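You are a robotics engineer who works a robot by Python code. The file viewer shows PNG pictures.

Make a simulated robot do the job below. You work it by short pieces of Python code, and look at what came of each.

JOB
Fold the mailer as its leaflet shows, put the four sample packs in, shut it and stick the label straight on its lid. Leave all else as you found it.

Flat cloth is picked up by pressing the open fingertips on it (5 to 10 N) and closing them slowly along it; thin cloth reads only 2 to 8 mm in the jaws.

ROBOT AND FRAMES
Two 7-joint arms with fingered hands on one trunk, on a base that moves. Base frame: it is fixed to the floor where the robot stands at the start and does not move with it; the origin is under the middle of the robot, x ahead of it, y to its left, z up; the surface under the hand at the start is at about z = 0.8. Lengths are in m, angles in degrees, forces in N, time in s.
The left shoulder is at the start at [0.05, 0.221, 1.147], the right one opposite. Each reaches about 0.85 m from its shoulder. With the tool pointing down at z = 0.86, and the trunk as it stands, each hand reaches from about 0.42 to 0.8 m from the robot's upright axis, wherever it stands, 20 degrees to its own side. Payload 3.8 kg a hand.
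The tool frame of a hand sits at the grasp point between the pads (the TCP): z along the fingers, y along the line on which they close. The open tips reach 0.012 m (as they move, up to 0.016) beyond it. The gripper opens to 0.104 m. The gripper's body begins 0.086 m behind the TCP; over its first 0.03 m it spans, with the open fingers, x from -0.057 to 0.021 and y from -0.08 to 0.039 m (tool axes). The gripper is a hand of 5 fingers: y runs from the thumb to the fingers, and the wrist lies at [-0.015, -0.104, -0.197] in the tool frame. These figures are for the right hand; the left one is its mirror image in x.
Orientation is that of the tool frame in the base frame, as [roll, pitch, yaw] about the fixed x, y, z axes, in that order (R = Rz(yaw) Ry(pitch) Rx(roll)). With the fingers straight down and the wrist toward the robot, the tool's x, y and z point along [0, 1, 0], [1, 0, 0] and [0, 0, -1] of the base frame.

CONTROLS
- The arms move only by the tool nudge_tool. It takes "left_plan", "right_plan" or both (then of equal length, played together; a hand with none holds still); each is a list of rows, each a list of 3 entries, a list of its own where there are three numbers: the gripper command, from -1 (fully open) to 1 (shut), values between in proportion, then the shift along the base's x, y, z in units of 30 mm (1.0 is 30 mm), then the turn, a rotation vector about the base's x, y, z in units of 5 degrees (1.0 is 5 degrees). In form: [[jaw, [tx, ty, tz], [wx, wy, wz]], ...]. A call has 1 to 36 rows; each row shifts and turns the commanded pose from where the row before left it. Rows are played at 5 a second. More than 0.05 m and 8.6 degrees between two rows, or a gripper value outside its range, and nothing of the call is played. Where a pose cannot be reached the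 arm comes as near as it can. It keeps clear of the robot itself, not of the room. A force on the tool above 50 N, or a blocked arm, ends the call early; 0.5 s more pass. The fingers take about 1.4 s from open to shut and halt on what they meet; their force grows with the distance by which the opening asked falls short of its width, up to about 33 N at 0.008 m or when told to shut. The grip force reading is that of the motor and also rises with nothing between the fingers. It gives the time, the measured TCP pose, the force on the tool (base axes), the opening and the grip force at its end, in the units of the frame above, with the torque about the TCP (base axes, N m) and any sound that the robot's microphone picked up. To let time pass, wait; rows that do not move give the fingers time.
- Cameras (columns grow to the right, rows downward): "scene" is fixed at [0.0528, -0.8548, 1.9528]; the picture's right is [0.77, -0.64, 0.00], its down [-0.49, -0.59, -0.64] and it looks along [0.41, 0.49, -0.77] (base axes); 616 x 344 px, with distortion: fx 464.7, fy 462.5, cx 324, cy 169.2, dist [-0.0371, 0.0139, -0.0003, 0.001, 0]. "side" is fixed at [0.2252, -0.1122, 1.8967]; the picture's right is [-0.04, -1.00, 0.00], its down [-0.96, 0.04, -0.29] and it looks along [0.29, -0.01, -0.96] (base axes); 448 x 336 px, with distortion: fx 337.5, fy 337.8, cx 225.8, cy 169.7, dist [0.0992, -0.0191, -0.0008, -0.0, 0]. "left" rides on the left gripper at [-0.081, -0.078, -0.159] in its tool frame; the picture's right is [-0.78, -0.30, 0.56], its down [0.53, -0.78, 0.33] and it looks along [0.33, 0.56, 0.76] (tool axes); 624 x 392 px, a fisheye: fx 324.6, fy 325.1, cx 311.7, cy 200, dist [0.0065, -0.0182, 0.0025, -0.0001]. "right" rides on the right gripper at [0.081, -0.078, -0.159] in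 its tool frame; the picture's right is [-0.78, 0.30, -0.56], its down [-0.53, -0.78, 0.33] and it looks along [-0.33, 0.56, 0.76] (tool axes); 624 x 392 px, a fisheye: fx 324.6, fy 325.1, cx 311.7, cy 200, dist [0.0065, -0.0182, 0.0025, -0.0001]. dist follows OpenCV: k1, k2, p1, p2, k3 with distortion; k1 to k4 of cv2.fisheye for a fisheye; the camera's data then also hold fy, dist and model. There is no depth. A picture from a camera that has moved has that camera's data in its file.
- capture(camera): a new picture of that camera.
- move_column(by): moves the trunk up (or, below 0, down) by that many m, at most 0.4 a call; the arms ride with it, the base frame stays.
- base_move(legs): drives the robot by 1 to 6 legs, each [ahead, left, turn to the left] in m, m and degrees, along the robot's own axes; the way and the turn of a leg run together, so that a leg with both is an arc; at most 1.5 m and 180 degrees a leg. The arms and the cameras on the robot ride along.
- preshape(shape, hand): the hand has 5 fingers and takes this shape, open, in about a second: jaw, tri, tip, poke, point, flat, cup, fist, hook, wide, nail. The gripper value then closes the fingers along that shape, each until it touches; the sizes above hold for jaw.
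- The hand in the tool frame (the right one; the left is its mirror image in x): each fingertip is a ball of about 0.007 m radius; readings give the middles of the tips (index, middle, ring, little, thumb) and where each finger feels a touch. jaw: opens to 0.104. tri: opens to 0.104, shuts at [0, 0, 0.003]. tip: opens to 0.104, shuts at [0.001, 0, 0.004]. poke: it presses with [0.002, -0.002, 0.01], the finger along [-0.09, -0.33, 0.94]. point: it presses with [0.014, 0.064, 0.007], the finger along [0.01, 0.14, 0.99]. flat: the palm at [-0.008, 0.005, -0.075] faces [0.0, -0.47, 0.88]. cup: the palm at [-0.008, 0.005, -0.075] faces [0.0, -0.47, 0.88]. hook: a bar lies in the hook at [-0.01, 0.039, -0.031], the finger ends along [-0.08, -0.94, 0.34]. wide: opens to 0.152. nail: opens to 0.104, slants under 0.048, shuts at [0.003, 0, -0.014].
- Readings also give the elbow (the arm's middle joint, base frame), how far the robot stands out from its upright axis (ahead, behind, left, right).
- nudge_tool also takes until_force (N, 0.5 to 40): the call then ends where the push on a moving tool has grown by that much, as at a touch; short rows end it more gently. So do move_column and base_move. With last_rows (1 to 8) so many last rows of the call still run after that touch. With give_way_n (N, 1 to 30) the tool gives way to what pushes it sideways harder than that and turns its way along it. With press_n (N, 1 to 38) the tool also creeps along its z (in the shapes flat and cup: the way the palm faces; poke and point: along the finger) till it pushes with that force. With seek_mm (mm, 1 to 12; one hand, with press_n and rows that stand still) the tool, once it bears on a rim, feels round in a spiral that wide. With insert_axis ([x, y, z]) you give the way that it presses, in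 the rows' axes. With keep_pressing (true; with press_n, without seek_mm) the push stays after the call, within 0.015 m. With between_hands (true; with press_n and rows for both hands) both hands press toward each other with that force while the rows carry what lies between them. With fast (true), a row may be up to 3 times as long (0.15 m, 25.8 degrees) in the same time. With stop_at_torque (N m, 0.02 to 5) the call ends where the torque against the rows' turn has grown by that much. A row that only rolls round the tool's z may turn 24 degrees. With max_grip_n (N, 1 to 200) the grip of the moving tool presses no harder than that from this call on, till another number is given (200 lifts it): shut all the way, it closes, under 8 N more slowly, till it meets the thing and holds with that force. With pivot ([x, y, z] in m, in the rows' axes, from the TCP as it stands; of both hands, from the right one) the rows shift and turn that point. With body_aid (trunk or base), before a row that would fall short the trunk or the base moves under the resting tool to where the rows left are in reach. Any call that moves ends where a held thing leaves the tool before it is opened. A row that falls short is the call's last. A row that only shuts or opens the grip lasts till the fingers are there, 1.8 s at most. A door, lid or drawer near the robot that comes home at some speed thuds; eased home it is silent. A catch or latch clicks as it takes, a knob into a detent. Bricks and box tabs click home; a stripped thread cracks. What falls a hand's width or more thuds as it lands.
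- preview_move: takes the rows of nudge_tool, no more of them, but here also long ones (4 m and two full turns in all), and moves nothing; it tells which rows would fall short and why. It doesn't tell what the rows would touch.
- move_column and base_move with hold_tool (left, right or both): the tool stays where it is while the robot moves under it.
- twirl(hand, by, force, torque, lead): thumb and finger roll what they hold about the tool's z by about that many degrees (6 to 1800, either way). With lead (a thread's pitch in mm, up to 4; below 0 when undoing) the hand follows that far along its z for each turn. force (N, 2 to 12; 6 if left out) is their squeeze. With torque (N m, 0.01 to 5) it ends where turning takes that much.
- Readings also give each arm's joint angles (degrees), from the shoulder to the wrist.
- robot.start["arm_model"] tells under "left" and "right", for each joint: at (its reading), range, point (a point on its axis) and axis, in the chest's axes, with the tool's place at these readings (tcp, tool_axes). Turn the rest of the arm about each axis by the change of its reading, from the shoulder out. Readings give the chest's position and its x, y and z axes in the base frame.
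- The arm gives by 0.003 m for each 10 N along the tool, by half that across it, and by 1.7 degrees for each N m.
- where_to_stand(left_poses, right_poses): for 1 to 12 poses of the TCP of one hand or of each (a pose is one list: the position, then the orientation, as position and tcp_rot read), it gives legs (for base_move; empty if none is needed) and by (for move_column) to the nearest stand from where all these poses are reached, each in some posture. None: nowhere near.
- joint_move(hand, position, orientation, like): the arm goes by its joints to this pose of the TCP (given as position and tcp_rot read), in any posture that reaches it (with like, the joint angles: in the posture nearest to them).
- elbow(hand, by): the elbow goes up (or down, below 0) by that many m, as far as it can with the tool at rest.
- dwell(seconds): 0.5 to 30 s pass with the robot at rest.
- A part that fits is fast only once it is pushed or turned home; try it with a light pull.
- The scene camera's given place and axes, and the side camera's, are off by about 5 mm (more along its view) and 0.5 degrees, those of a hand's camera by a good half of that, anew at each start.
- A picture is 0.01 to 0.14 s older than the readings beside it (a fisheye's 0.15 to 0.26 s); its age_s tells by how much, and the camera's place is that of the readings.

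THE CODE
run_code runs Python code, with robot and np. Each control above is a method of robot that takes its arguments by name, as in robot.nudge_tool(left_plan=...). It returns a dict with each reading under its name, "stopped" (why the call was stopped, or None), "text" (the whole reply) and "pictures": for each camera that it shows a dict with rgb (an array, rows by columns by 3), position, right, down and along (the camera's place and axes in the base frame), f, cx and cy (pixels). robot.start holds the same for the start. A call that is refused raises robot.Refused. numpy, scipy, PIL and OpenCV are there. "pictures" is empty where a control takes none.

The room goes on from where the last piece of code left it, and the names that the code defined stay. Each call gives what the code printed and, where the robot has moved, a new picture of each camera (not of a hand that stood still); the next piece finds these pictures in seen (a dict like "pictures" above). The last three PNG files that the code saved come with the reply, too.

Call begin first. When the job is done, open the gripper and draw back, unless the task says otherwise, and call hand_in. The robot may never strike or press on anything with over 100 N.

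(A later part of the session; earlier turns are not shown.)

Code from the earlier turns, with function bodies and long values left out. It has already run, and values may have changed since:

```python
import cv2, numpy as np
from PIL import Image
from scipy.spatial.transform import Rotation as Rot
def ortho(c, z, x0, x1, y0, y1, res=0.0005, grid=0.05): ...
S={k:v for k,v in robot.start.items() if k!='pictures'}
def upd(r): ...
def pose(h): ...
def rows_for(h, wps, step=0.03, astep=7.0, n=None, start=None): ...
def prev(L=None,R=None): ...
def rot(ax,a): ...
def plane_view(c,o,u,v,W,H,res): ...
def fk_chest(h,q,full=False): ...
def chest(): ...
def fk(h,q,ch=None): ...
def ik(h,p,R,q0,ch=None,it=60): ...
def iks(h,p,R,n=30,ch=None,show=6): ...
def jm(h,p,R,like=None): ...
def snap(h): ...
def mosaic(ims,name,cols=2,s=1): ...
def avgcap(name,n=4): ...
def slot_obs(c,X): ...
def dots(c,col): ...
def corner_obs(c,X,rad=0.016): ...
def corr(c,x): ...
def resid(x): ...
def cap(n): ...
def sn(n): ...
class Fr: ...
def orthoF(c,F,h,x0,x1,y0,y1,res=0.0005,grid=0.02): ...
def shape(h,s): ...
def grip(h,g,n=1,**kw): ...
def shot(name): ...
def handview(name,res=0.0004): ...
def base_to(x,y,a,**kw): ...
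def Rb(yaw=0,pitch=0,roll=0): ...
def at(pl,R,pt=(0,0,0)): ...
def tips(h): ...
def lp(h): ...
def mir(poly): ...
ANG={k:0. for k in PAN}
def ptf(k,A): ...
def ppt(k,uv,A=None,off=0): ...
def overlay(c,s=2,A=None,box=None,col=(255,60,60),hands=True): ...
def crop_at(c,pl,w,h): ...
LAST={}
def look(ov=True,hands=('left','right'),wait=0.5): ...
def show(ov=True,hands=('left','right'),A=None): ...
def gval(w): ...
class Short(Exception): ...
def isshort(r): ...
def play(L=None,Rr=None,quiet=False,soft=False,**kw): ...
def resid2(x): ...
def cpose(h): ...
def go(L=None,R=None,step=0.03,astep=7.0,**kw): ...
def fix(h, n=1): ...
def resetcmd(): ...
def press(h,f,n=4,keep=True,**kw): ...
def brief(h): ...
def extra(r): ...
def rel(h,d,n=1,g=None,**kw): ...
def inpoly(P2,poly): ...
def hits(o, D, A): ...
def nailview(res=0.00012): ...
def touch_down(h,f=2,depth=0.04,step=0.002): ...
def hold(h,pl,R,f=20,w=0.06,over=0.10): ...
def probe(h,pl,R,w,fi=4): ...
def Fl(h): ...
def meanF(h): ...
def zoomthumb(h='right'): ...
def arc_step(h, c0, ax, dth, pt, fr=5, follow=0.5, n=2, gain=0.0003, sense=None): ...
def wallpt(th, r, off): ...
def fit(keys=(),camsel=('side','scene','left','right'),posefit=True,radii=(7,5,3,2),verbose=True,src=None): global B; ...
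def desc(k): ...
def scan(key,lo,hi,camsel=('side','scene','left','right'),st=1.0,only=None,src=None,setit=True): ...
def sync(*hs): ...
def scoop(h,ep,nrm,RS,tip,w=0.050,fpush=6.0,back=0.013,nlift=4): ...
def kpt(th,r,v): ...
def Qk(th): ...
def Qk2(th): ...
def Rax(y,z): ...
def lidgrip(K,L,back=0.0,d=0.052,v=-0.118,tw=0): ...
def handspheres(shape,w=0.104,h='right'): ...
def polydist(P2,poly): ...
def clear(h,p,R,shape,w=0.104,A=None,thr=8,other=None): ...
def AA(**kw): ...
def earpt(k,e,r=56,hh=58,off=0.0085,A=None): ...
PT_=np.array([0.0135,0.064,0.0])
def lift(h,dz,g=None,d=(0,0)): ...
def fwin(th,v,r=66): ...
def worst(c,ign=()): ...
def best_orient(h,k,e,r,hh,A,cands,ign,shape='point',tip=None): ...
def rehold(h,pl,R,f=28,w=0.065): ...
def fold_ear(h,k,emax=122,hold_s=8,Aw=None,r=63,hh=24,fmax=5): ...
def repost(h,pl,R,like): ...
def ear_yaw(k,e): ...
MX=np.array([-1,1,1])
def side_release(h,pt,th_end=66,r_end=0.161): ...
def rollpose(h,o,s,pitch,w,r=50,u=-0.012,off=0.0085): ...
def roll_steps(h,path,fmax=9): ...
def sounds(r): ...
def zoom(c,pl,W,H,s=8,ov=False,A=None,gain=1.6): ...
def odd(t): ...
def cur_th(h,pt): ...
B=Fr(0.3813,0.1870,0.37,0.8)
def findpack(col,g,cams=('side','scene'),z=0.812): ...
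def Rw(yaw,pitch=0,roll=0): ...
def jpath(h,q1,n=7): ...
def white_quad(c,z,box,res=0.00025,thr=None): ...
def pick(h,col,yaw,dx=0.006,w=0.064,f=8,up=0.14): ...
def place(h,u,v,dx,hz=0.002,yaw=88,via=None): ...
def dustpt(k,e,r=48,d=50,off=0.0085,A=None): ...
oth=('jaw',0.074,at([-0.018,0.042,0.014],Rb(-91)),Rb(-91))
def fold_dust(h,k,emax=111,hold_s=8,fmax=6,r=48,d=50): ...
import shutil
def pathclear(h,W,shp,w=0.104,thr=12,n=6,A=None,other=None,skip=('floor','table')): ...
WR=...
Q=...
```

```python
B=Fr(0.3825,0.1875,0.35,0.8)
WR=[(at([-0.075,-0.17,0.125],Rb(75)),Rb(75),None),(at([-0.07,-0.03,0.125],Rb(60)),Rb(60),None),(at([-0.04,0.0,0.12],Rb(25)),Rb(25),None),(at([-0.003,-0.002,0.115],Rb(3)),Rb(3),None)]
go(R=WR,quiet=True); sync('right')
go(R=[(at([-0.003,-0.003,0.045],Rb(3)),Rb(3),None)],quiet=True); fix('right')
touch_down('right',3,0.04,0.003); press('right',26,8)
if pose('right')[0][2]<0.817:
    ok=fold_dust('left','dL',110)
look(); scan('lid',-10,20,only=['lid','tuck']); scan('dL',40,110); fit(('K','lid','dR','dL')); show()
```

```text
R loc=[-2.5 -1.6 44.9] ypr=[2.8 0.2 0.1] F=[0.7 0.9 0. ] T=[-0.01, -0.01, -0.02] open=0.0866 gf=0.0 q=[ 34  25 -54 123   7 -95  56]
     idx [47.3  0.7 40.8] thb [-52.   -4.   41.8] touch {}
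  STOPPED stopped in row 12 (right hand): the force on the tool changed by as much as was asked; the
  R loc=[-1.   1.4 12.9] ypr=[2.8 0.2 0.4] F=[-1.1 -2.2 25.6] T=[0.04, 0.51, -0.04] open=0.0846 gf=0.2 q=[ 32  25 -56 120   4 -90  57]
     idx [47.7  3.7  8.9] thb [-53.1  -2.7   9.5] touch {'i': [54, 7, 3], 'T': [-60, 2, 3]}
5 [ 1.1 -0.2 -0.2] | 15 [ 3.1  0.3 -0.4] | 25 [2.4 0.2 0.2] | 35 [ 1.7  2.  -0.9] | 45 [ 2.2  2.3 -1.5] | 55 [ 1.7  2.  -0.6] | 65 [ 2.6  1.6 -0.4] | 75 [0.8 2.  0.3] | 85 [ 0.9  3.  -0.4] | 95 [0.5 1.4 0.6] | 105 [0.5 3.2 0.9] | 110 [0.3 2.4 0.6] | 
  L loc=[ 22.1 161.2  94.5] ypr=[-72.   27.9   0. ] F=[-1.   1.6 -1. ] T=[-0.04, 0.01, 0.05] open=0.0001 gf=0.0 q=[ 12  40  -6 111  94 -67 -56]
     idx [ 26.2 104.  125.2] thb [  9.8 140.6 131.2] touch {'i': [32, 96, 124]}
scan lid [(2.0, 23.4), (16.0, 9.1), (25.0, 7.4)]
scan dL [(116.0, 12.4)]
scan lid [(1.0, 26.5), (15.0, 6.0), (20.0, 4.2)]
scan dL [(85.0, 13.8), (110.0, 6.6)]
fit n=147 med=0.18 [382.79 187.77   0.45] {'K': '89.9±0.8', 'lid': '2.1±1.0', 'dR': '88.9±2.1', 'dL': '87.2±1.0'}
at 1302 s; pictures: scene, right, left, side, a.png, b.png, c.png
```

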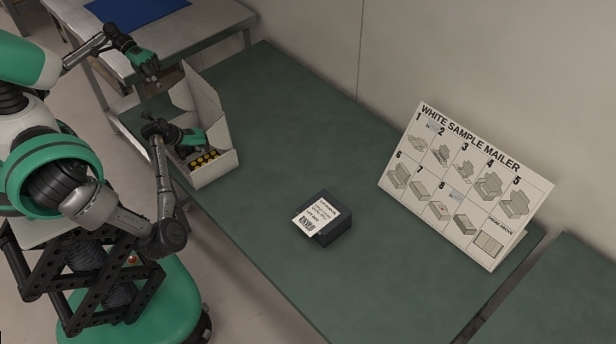

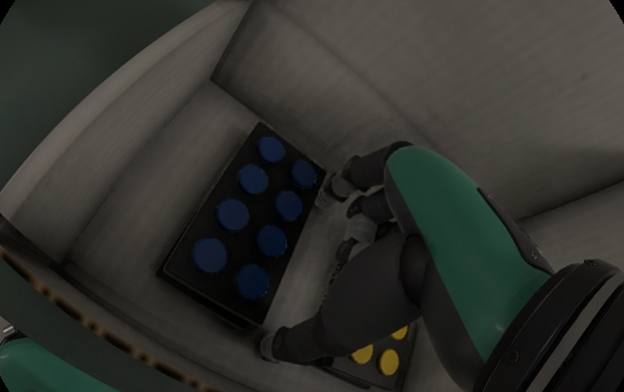

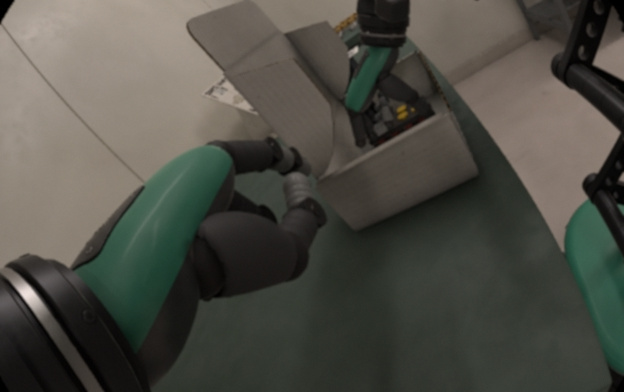

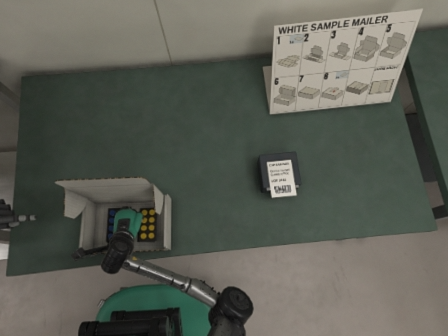

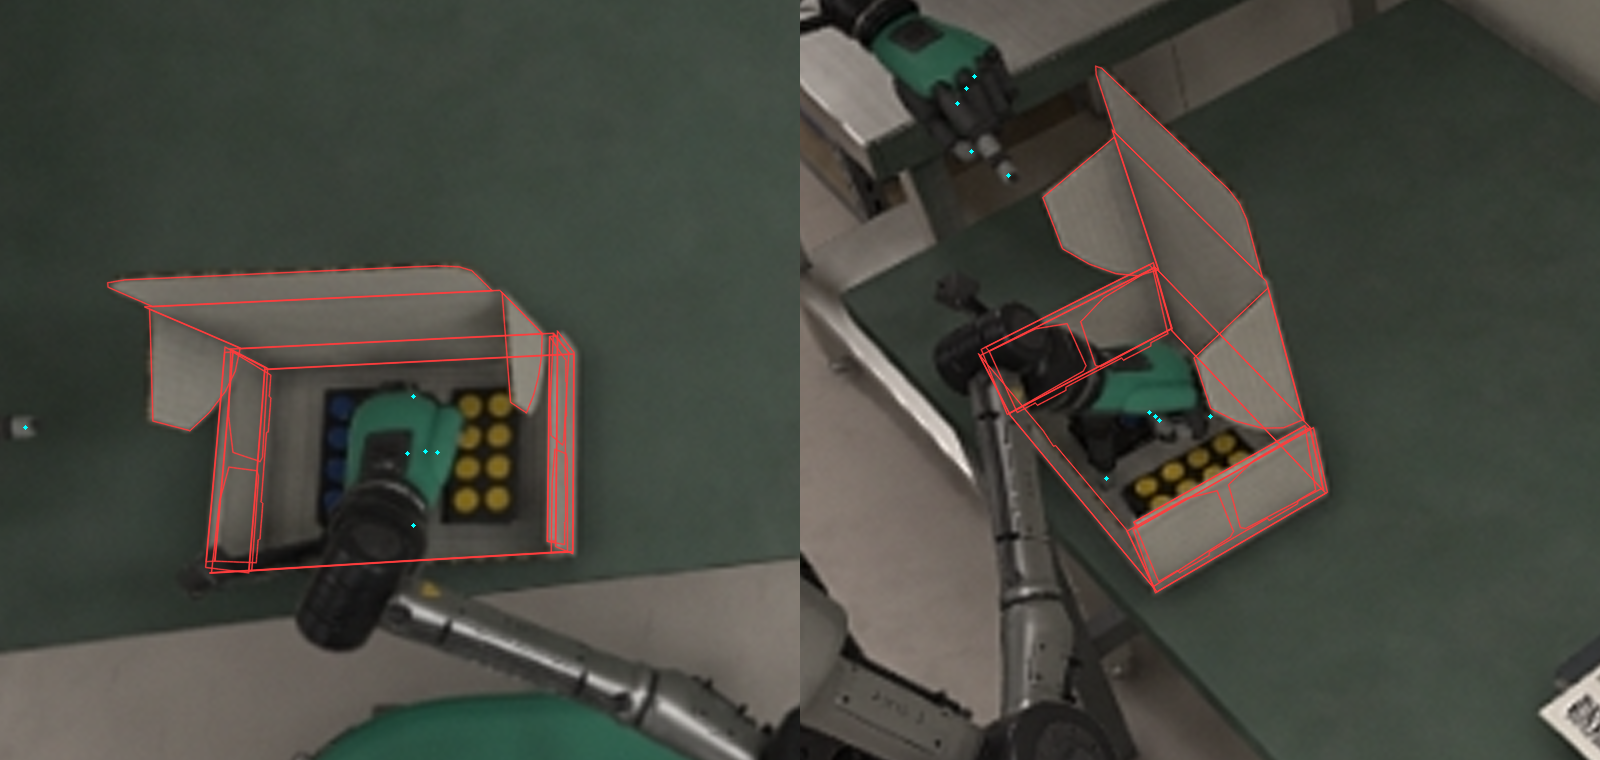

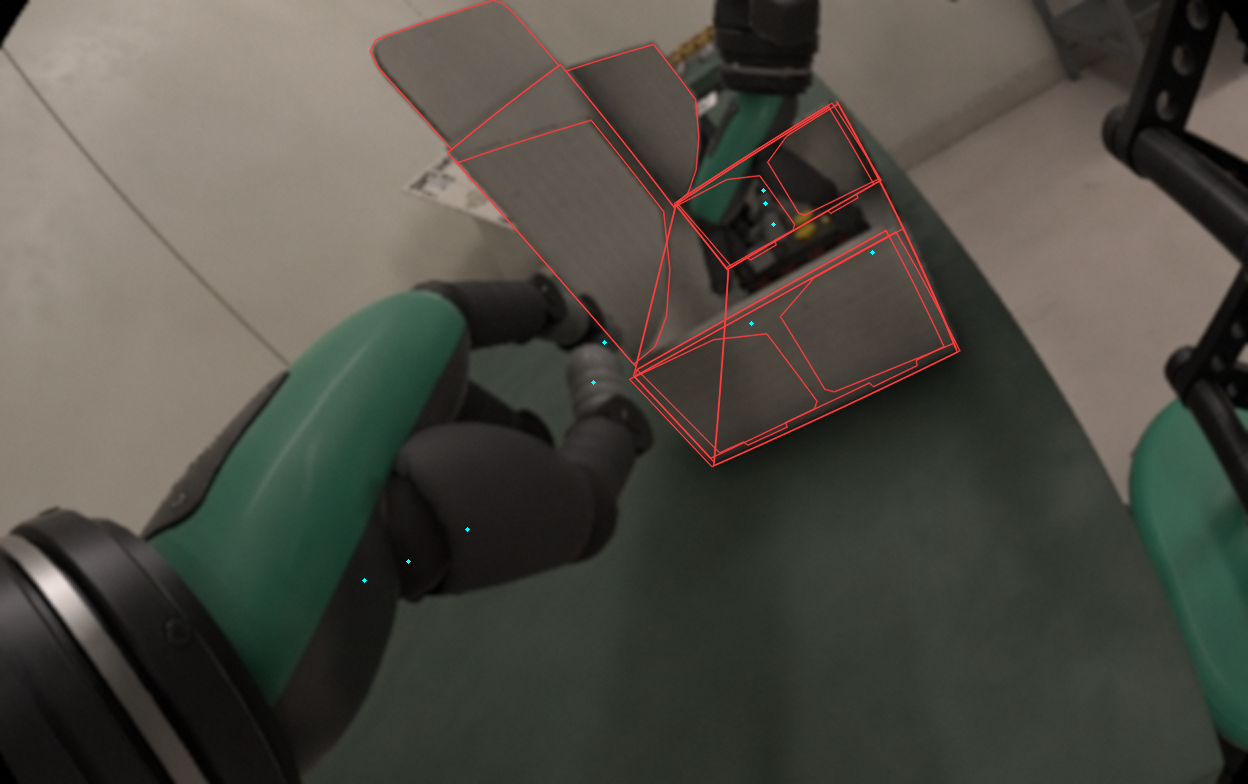

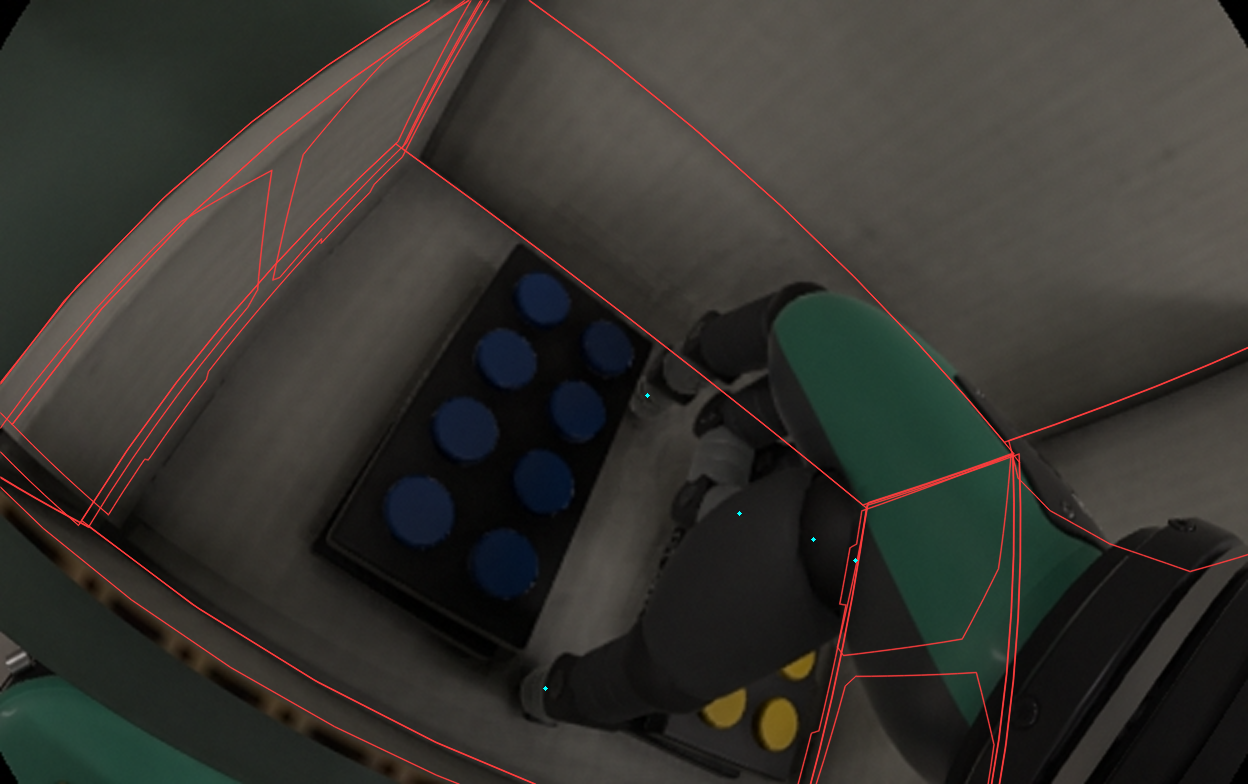

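```python
press('right',9,4,keep=False)
rel('right',[0.07,0,0],14,press_n=9); sync('right')
p,Q=pose('right'); B=Fr(B.o[0]+0.07,B.o[1],B.a,0.8)
lift('right',0.012); lift('right',0.105,d=(-0.005,0)); 
Q=Rb(5,25); go(R=[(at([-0.06,-0.005,0.13],Rb(5,10)),Rb(5,10),None),(at([-0.07,-0.01,0.15],Q),Q,None)],quiet=True); sync('right'); brief('right')
look(); fit(('K','lid','dR','dL')); show()
```

```text
R loc=[-1.   0.7 13.6] ypr=[2.7 0.1 0.2] F=[0.2 0.7 8.8] T=[-0.03, 0.24, -0.01] open=0.0848 gf=0.5 q=[ 32  25 -56 120   4 -90  57]
     idx [48.9  3.3  9.9] thb [-52.6  -2.1  10.9] touch {'i': [54, 6, 4], 'T': [-58, 1, 4]}
  R loc=[67.1 -0.3 13.4] ypr=[ 2.9  0.6 -0. ] F=[-4.2 -0.4  9.2] T=[0.03, -0.06, 0.02] open=0.0841 gf=0.7 q=[ 38  21 -52 107   8 -85  52]
     idx [114.    1.8   9.4] thb [15.3 -3.5 10. ] touch {'i': [119, 5, 3], 'T': [11, -1, 3]}
  STOPPED stopped in row 1 (right hand): the held thing left the tool; the commanded pose is now the
  R loc=[-70.1 -10.4 148. ] ypr=[ 4.8 24.8  0.2] F=[ 0.1 -0.3  0.8] T=[0.0, 0.01, 0.01] open=0.0855 gf=0.0 q=[ 36  31 -58 140 -11 -93  58]
     idx [-24.   -6.6 164.4] thb [-114.4  -14.5  123.6] touch {}
fit n=142 med=0.20 [447.34 188.07   0.27] {'K': '101.7±1.4', 'lid': '-9.9±1.5', 'dR': '91.8±1.8', 'dL': '86.5±0.9'}
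at 1313 s; pictures: scene, right, side, a.png, b.png, c.png
```

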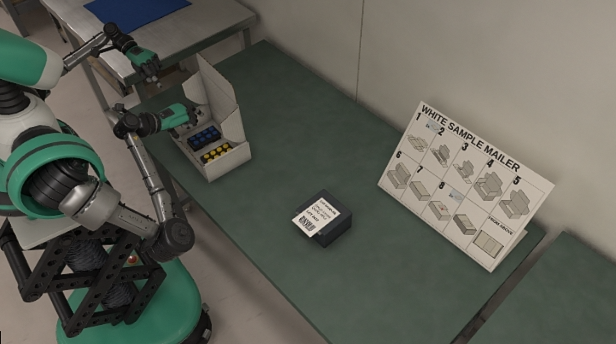

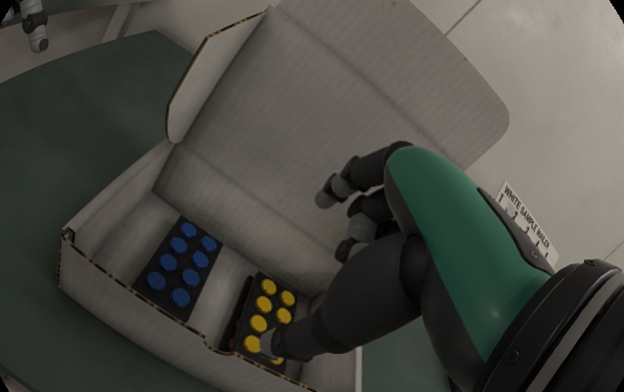

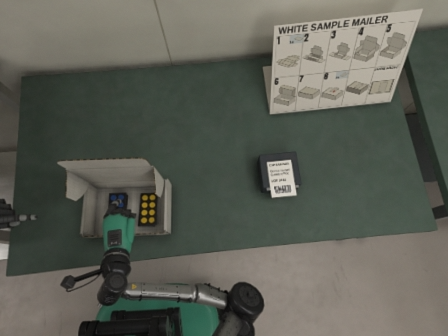

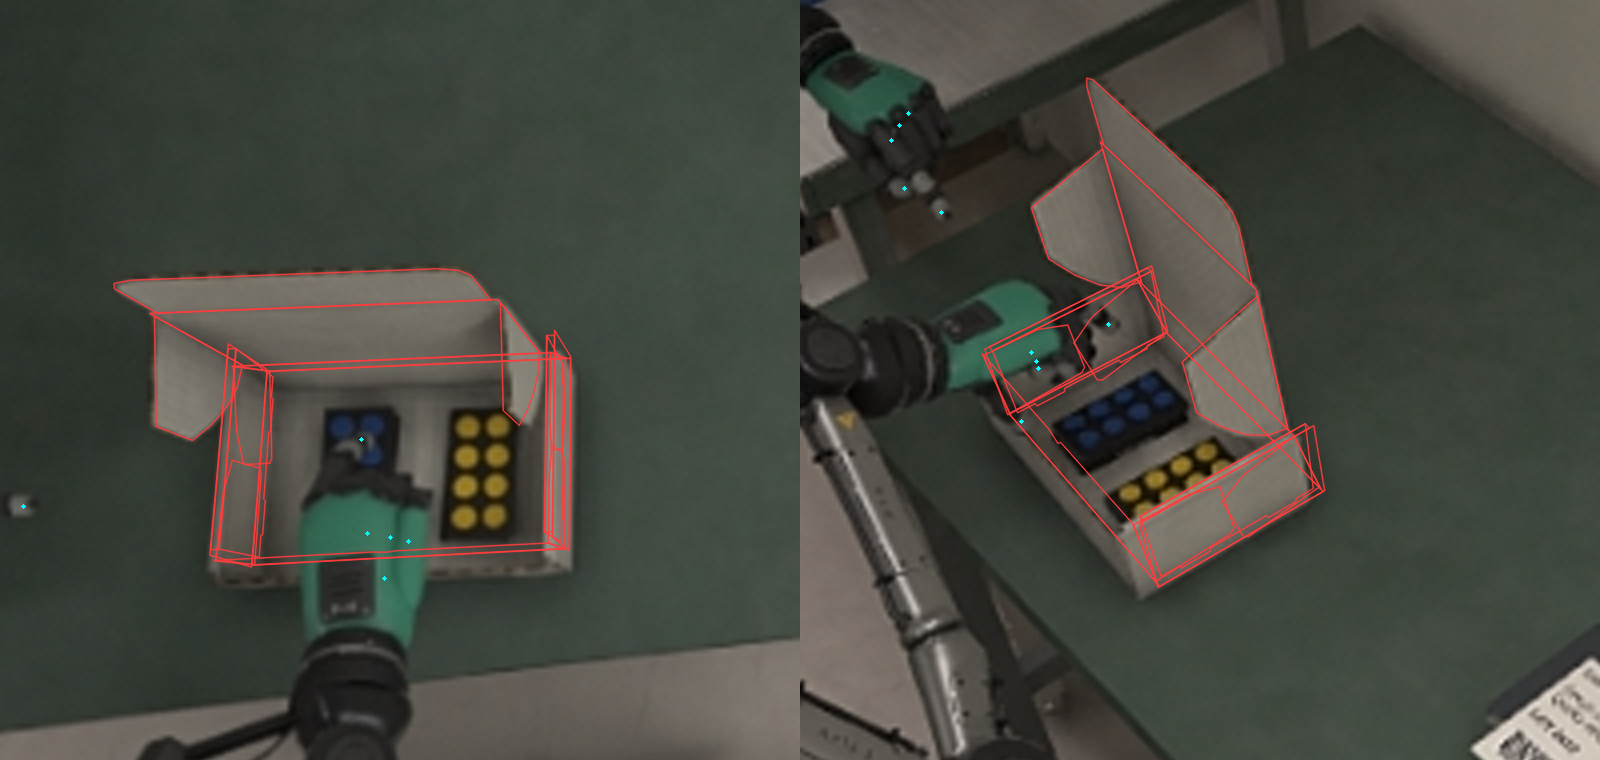

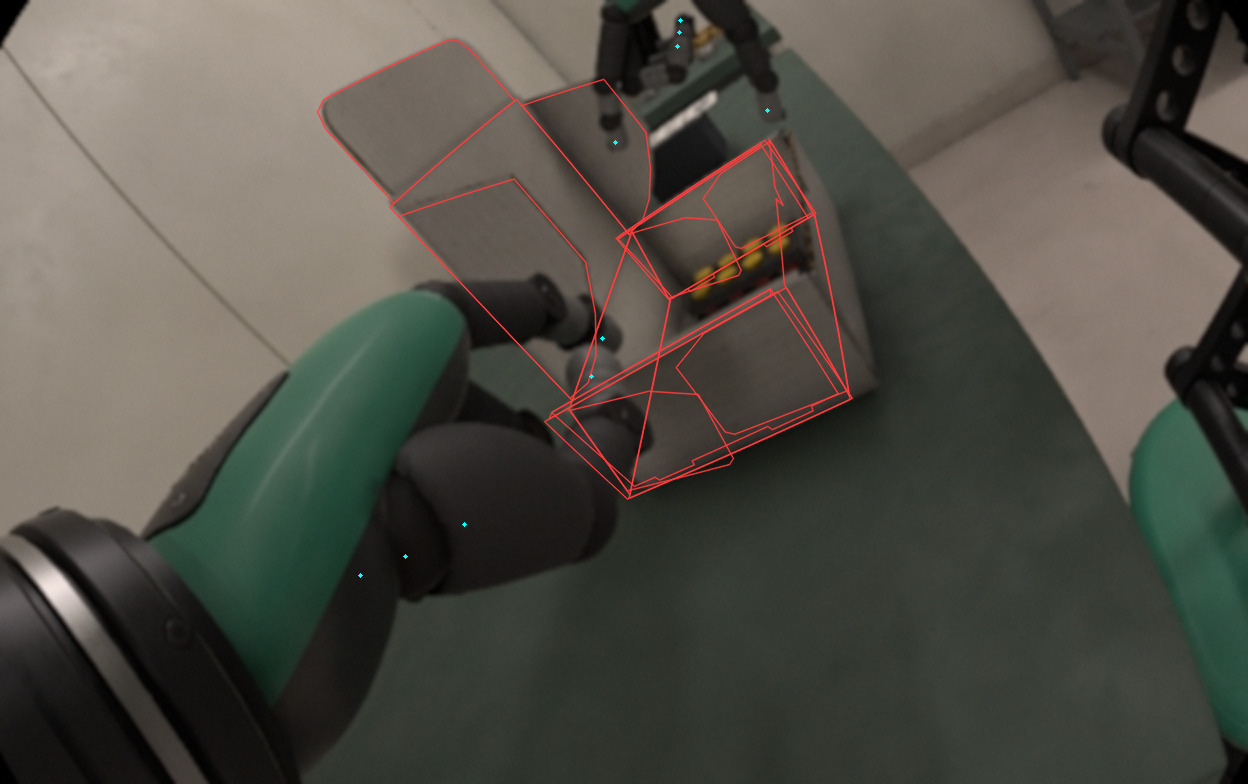

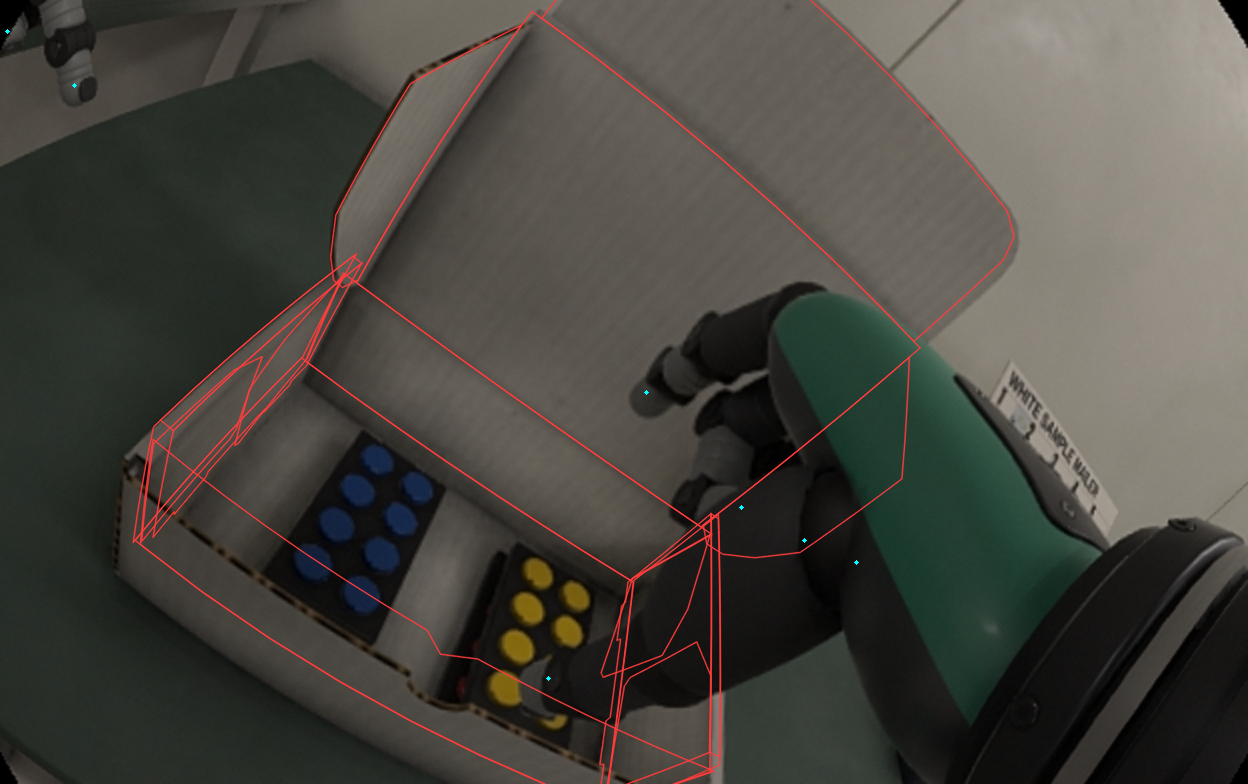

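```python
B=Fr(0.431,0.1875,0.35,0.8); ANG.update(K=90,lid=2,dR=88,dL=87)
fit(()); fit(('K','lid','dR','dL')); scan('F',80,95); show()
PTL=PT_*MX
def supp(ds,pitch=68,yaw=12,v=0.0,off=0.0085,A=None):
    Q=Rb(yaw,pitch); return at(ppt('lid',[156+ds,v*1000],A or ANG,off),Q,PT_),Q
def tuckpush(e,r=62,v=0.0,off=0.0085,A=None):
    A=dict(A or ANG); A['tuck']=e; Q=Rb(-np.interp(e,[0,70],[100,85]),28); return at(ppt('tuck',[310+r,v*1000],A,-off),Q,PTL),Q
for ds,e in ((140,0),(140,40),(135,60),(125,80),(118,100)):
    p,Q=supp(ds); q,er=ik('right',p,Q,[10,20,-30,110,20,-20,20]); p2,Q2=tuckpush(e); q2,er2=ik('left',p2,Q2,S['left_joint angles'])
    print(ds,e,np.round(q),round(er,3),np.round(fk('right',q)[2][[3,5]],2).tolist(),clear('right',p,Q,'point',A=AA(tuck=e),thr=14))
    print('    ',np.round(q2),round(er2,3),clear('left',p2,Q2,'point',A=AA(tuck=e),thr=14,other=('point',0,p,Q)))
o=iks('right',*supp(130))
```

```text
fit n=191 med=0.26 [431.38 187.89   0.22] {}
fit n=193 med=0.19 [430.19 187.21   0.43] {'K': '88.5±0.7', 'lid': '3.6±0.8', 'dR': '90.5±1.8', 'dL': '85.8±0.8'}
scan F [(84.0, 23.9), (93.0, 11.2)]
140 0 [-10.  -7. -18. 119. -21.   0.   9.] 0.0 [[-0.05, 0.03, 0.88], [0.26, 0.11, 0.94]] {'itip-lid': 1, 'itip-tuck': 8}
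     [ 75.  16. -31.  56. 103. -94. -65.] 0.0 {'i-tuck': 3, 'itip-tuck': 1, 'T-tuck': 5, 'Ttip-tuck': 3}
140 40 [-10.  -7. -18. 119. -21.   0.   9.] 0.0 [[-0.05, 0.03, 0.88], [0.26, 0.11, 0.94]] {'itip-lid': 1, 'itip-tuck': 8}
     [ 60.  26. -28.  85. 101. -83. -50.] 0.0 {'i-tuck': 10, 'itip-tuck': 1, 'T-tuck': -4, 'Ttip-tuck': -4}
135 60 [-10.  -7. -18. 119. -21.   1.   8.] 0.0 [[-0.05, 0.03, 0.88], [0.26, 0.11, 0.93]] {'itip-lid': 1, 'itip-tuck': 13}
     [ 54.  29. -28.  95.  98. -78. -45.] 0.0 {'m-tuck': 12, 'mtip-tuck': 12, 'i-tuck': 13, 'itip-tuck': 0, 'T-tuck': -5, 'Ttip-tuck': -5}
125 80 [-10.  -7. -17. 117. -20.   3.   8.] 0.0 [[-0.06, 0.03, 0.88], [0.26, 0.11, 0.92]] {'itip-lid': 0}
     [ 49.  32. -27. 100.  97. -75. -44.] 0.0 {'m-tuck': 5, 'mtip-tuck': 5, 'r-tuck': 10, 'rtip-tuck': 10, 'itip-tuck': 1, 'T-tuck': -3, 'Ttip-tuck': -3}
118 100 [-11.  -8. -17. 116. -20.   4.   8.] 0.0 [[-0.06, 0.03, 0.88], [0.26, 0.11, 0.91]] {'itip-lid': 1, 'm-tuck': 12, 'i-tuck': 7}
     [ 46.  31. -27. 100.  96. -74. -46.] 0.0 {'l-lid': 9, 'ltip-lid': 9, 'm-tuck': 0, 'mtip-tuck': 0, 'r-tuck': -2, 'rtip-tuck': -2, 'l-tuck': -1, 'ltip-tuck': -1, 'itip-tuck': 0, 'T-tuck': 0, 'Ttip-tuck': 0, 'itip-otherhand': 6}
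26.1 [ 26.  39. -60. 118. 108.  51. -80.] elbow [ 0.1  -0.18  0.94]
26.1 [ 19.  35. -52. 118. 105.  45. -82.] elbow [ 0.07 -0.16  0.92]
26.1 [ -2.  12. -28. 118. -90. -18.  91.] elbow [-0.02 -0.06  0.87]
26.1 [ 22.  37. -56. 118. -74. -48.  99.] elbow [ 0.09 -0.17  0.93]
26.1 [  4.  22. -36. 118. -83. -29.  92.] elbow [ 0.01 -0.11  0.89]
26.0 [ -6.   5. -24. 118. -96. -11.  92.] elbow [-0.03 -0.02  0.87]
at 1313 s; pictures: a.png, b.png, c.png
```

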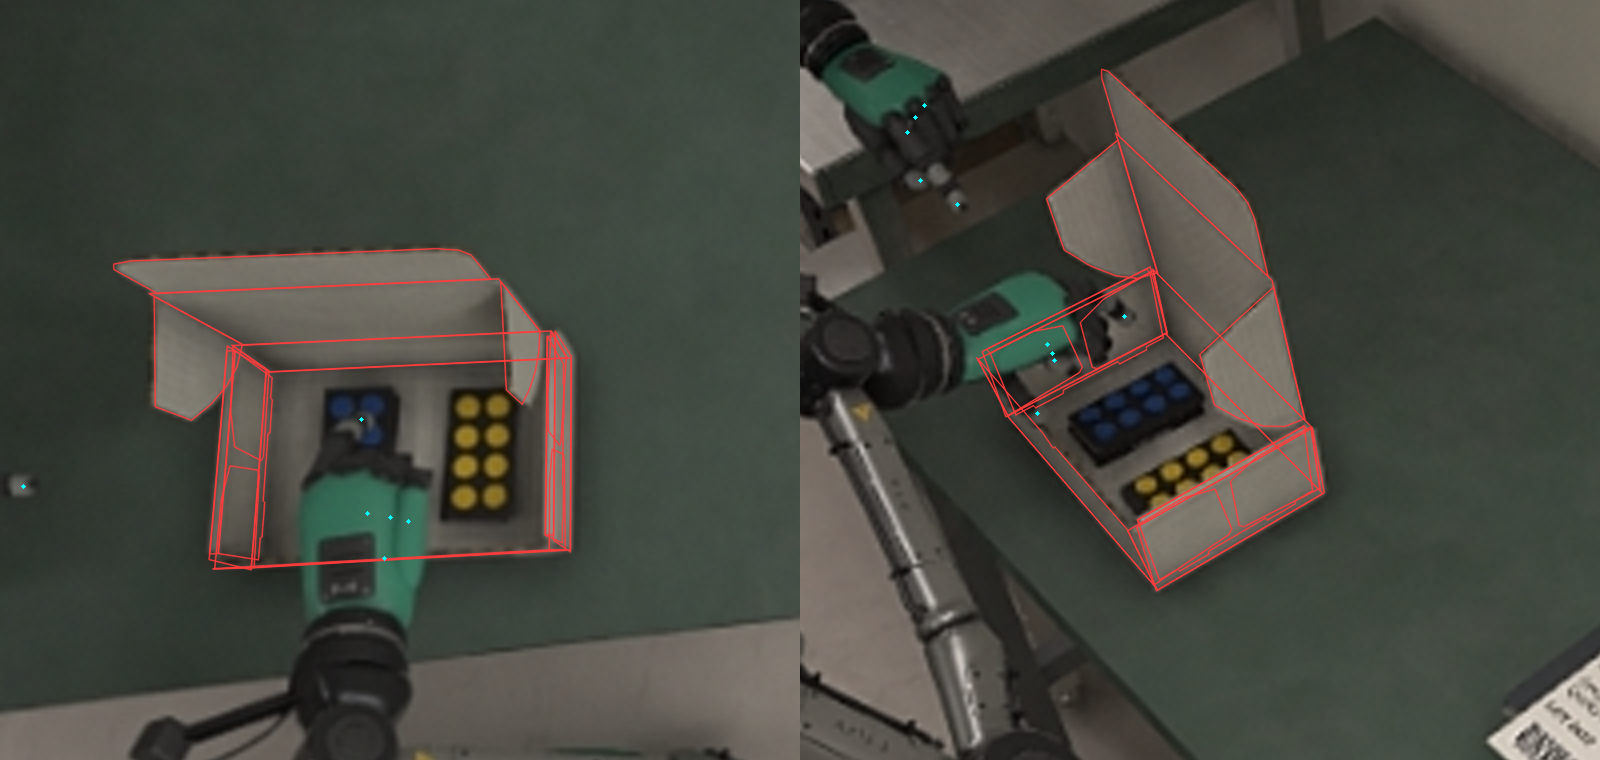

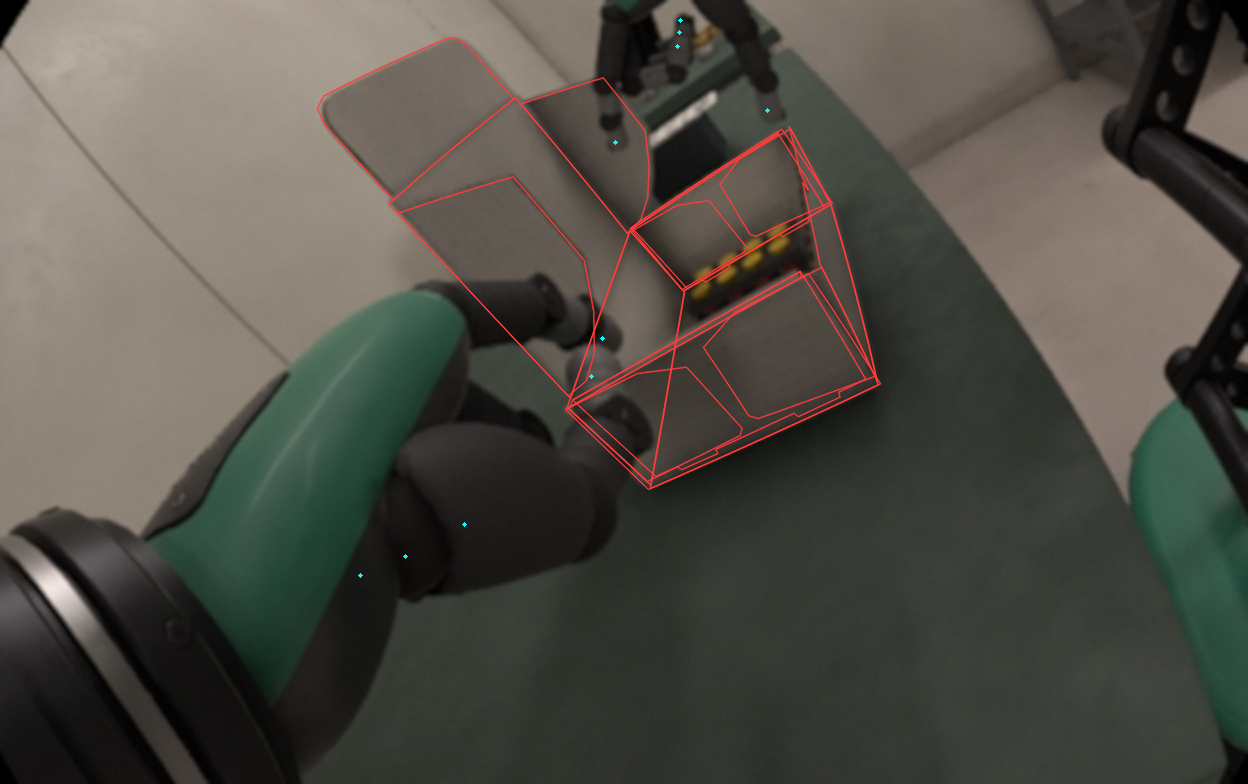

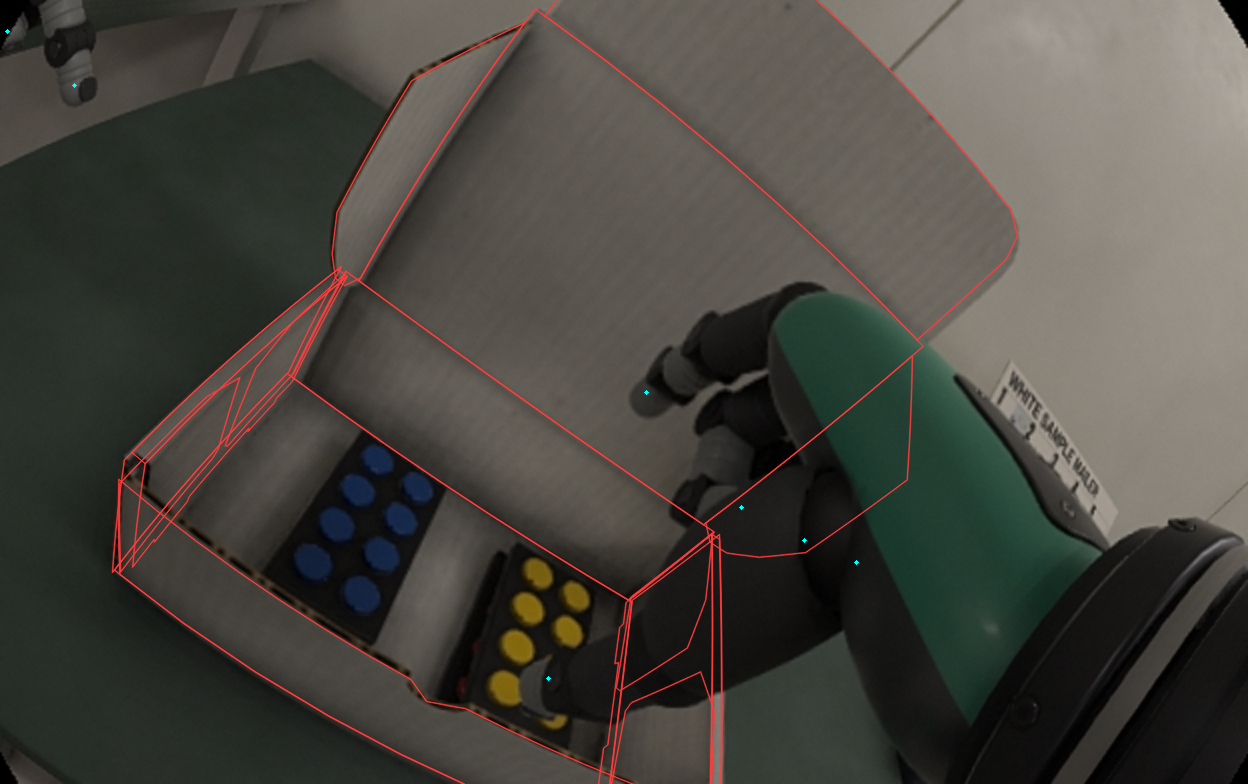

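```python
base_to(-0.085,0.20,0); sync(); shape('right','point')
def tuckpush(e,r=62,v=0.0,off=0.0085,A=None):
    A=dict(A or ANG); A['tuck']=e; Q=Rb(-np.interp(e,[0,70],[98,88]),np.interp(e,[0,50],[20,12])); return at(ppt('tuck',[310+r,v*1000],A,-off),Q,PTL),Q
for ds,e in ((140,-12),(140,0),(140,40),(135,60),(125,80),(116,100)):
    p,Q=supp(ds,yaw=15); q,er=ik('right',p,Q,[19,30,-48,110,100,40,-80]); p2,Q2=tuckpush(e); q2,er2=ik('left',p2,Q2,S['left_joint angles'])
    print(ds,e,np.round(q),round(er,3),np.round(fk('right',q)[2][[3,5]],2).tolist(),clear('right',p,Q,'point',A=AA(tuck=max(e,0)),thr=14))
    print('    ',np.round(q2),round(er2,3),clear('left',p2,Q2,'point',A=AA(tuck=max(e,0)),thr=12,other=('point',0,p,Q)))
p,Q=supp(140,yaw=15,off=0.05); p0,Q0=pose('right')
WR=[(at([-0.04,0.0,0.2],Rb(12,45),PT_),Rb(12,45),None),(p,Q,None)]
print(pathclear('right',WR,'point',thr=25)); prev(R=WR)
p2,Q2=tuckpush(-14); WL=[(at([0.06,0.27,0.27],Q2,PTL),Q2,None),(at([0.10,0.17,0.30],Q2,PTL),Q2,None),(p2,Q2,None)]
print(pathclear('left',WL,'point',thr=25)); prev(L=WL); brief('left'); brief('right')
```

```text
base [-0.0905, 0.2032, 0.4]
right point 0.0 [[0.0146, 0.0669, -0.0023], [-0.0092, -0.0074, -0.0563], [-0.0254, -0.0103, -0.0577], [-0.0375, -0.0113, -0.0597], [0.0157, 0.0389, -0.0251]]
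140 -12 [ 22.  31. -46. 111. 107.  35. -82.] 0.0 [[0.05, -0.15, 0.92], [0.27, 0.09, 0.94]] {'itip-lid': 1, 'itip-tuck': 8}
     [ 94.   4. -36.  18.  95. -97. -80.] 0.007 {}
140 0 [ 22.  31. -46. 111. 107.  35. -82.] 0.0 [[0.05, -0.15, 0.92], [0.27, 0.09, 0.94]] {'itip-lid': 1, 'itip-tuck': 8}
     [ 92.   6. -36.  25.  96. -97. -77.] 0.0 {'i-tuck': 3, 'itip-tuck': 1, 'T-tuck': 3, 'Ttip-tuck': 2}
140 40 [ 22.  31. -46. 111. 107.  35. -82.] 0.0 [[0.05, -0.15, 0.92], [0.27, 0.09, 0.94]] {'itip-lid': 1, 'itip-tuck': 8}
     [ 78.  18. -36.  64.  93. -93. -53.] 0.0 {'i-tuck': 11, 'itip-tuck': 1, 'T-tuck': 7, 'Ttip-tuck': 7}
135 60 [ 22.  31. -46. 110. 106.  35. -81.] 0.0 [[0.05, -0.15, 0.92], [0.27, 0.09, 0.93]] {'itip-lid': 1, 'itip-tuck': 13}
     [ 73.  22. -37.  74.  91. -90. -47.] 0.0 {'itip-tuck': 0, 'T-tuck': 10, 'Ttip-tuck': 10}
125 80 [ 22.  31. -47. 109. 103.  35. -78.] 0.0 [[0.04, -0.15, 0.92], [0.27, 0.09, 0.92]] {'itip-lid': 0}
     [ 69.  24. -36.  80.  90. -88. -45.] 0.0 {'itip-tuck': 1}
116 100 [ 22.  30. -47. 107. 101.  36. -75.] 0.0 [[0.04, -0.15, 0.91], [0.27, 0.09, 0.91]] {'itip-lid': 1, 'm-tuck': 13, 'i-tuck': 9}
     [ 66.  24. -36.  81.  89. -87. -46.] 0.0 {'itip-tuck': 0, 'itip-otherhand': 9}
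{}
every row is in reach
right fingertips at the last pose, as now bent (base frame): [[0.454, 0.188, 1.02], [0.386, 0.143, 0.971], [0.387, 0.128, 0.968], [0.388, 0.116, 0.969], [0.423, 0.181, 1.002]]
{'itip-tuck': 15, 'i-tuck': 17, 'T-tuck': 18, 'Ttip-tuck': 17}
left hand would fall short: row 1, 2, 3 (row 1: joint 6 at its end (1 is at the shoulder); short by 0.021 m and 2.0 degrees; the last pose is in reach with the trunk moved by -0.05 m; with body_aid the robot looks for a place from which the rows are in reach)
left fingertips at the last pose, as now bent (base frame): [[0.524, 0.189, 1.091], [0.559, 0.27, 1.121], [0.574, 0.273, 1.126], [0.586, 0.273, 1.129], [0.525, 0.228, 1.105]]
  L loc=[-79.2 277.6 117.1] ypr=[-77.2  28.    0. ] F=[ 0.2 -0.3 -0.4] T=[0.01, -0.01, -0.01] open=0.0001 gf=0.1 q=[ 12  47   6  99 109 -84 -69]
     idx [-80.8 220.2 146.3] thb [-93.3 258.3 153.9] touch {}
  R loc=[-96.6 -11.3 147.9] ypr=[ 5.  25.2  0.1] F=[ 0.6 -0.8  0.2] T=[0.01, -0.02, 0.01] open=0.0000 gf=0.1 q=[ 36  32 -58 140 -12 -93  58]
     idx [-38.5   8.5 178.5] thb [-73.5   6.4 187.2] touch {}
at 1317 s; pictures: scene, right, left, side
```

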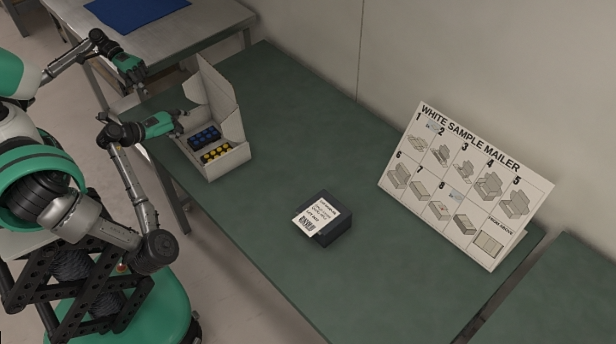

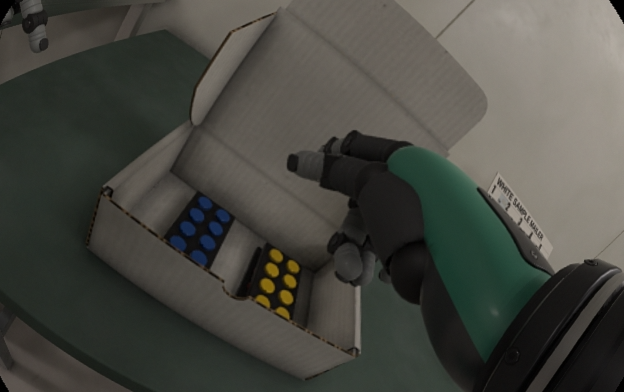

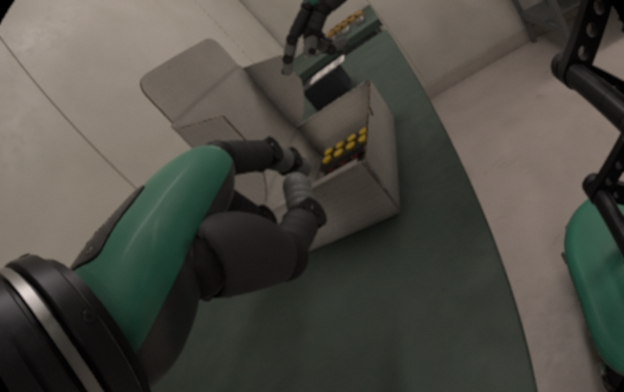

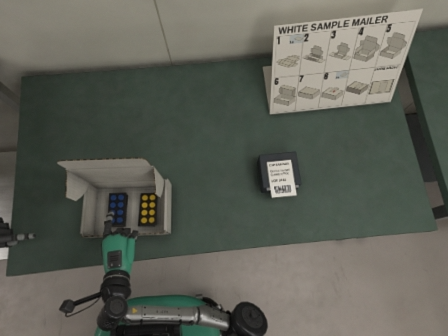

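```python
base_to(-0.04,0.215,0); sync()
p,Q=supp(140,yaw=15,off=0.04)
WR=[(at([0.01,0.0,0.2],Rb(12,45),PT_),Rb(12,45),None),(p,Q,None)]
print(pathclear('right',WR,'point',thr=25)); prev(R=WR)
go(R=WR,quiet=True); sync('right'); brief('right'); print(S['right_elbow'])
p2,Q2=tuckpush(-14); Qa=Rb(-90,42); Qb=Rb(-95,32)
WL=[(at([0.02,0.22,0.25],Qa,PTL),Qa,None),(at([0.095,0.15,0.30],Qb,PTL),Qb,None),(at([0.105,0.06,0.30],Q2,PTL),Q2,None),(p2,Q2,None)]
print(pathclear('left',WL,'point',thr=25)); prev(L=WL+[(*tuckpush(e),None) for e in (0,40,80,100)])
look()
```

```text
base [-0.0425, 0.2139, -0.2]
{}
every row is in reach
right fingertips at the last pose, as now bent (base frame): [[0.464, 0.188, 1.015], [0.394, 0.144, 0.971], [0.392, 0.128, 0.971], [0.392, 0.115, 0.972], [0.427, 0.182, 0.995]]
  R loc=[ 15.3 -21.4 156. ] ypr=[14.2 67.9  0.8] F=[-0.1 -0.6 -0.1] T=[0.0, -0.01, 0.02] open=0.0000 gf=0.0 q=[ 25  46 -62 125 -73 -52 102]
     idx [ 34.1  -1.7 214.5] thb [ -2.4  -7.8 195.6] touch {}
[0.0832, -0.1984, 0.9601]
{'itip-tuck': 15, 'i-tuck': 17, 'T-tuck': 18, 'Ttip-tuck': 17}
every row is in reach
left fingertips at the last pose, as now bent (base frame): [[0.441, 0.189, 1.028], [0.462, 0.27, 1.069], [0.476, 0.275, 1.075], [0.488, 0.276, 1.079], [0.435, 0.225, 1.047]]
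at 1322 s; pictures: scene, right, left, side, a.png, b.png, c.png
```

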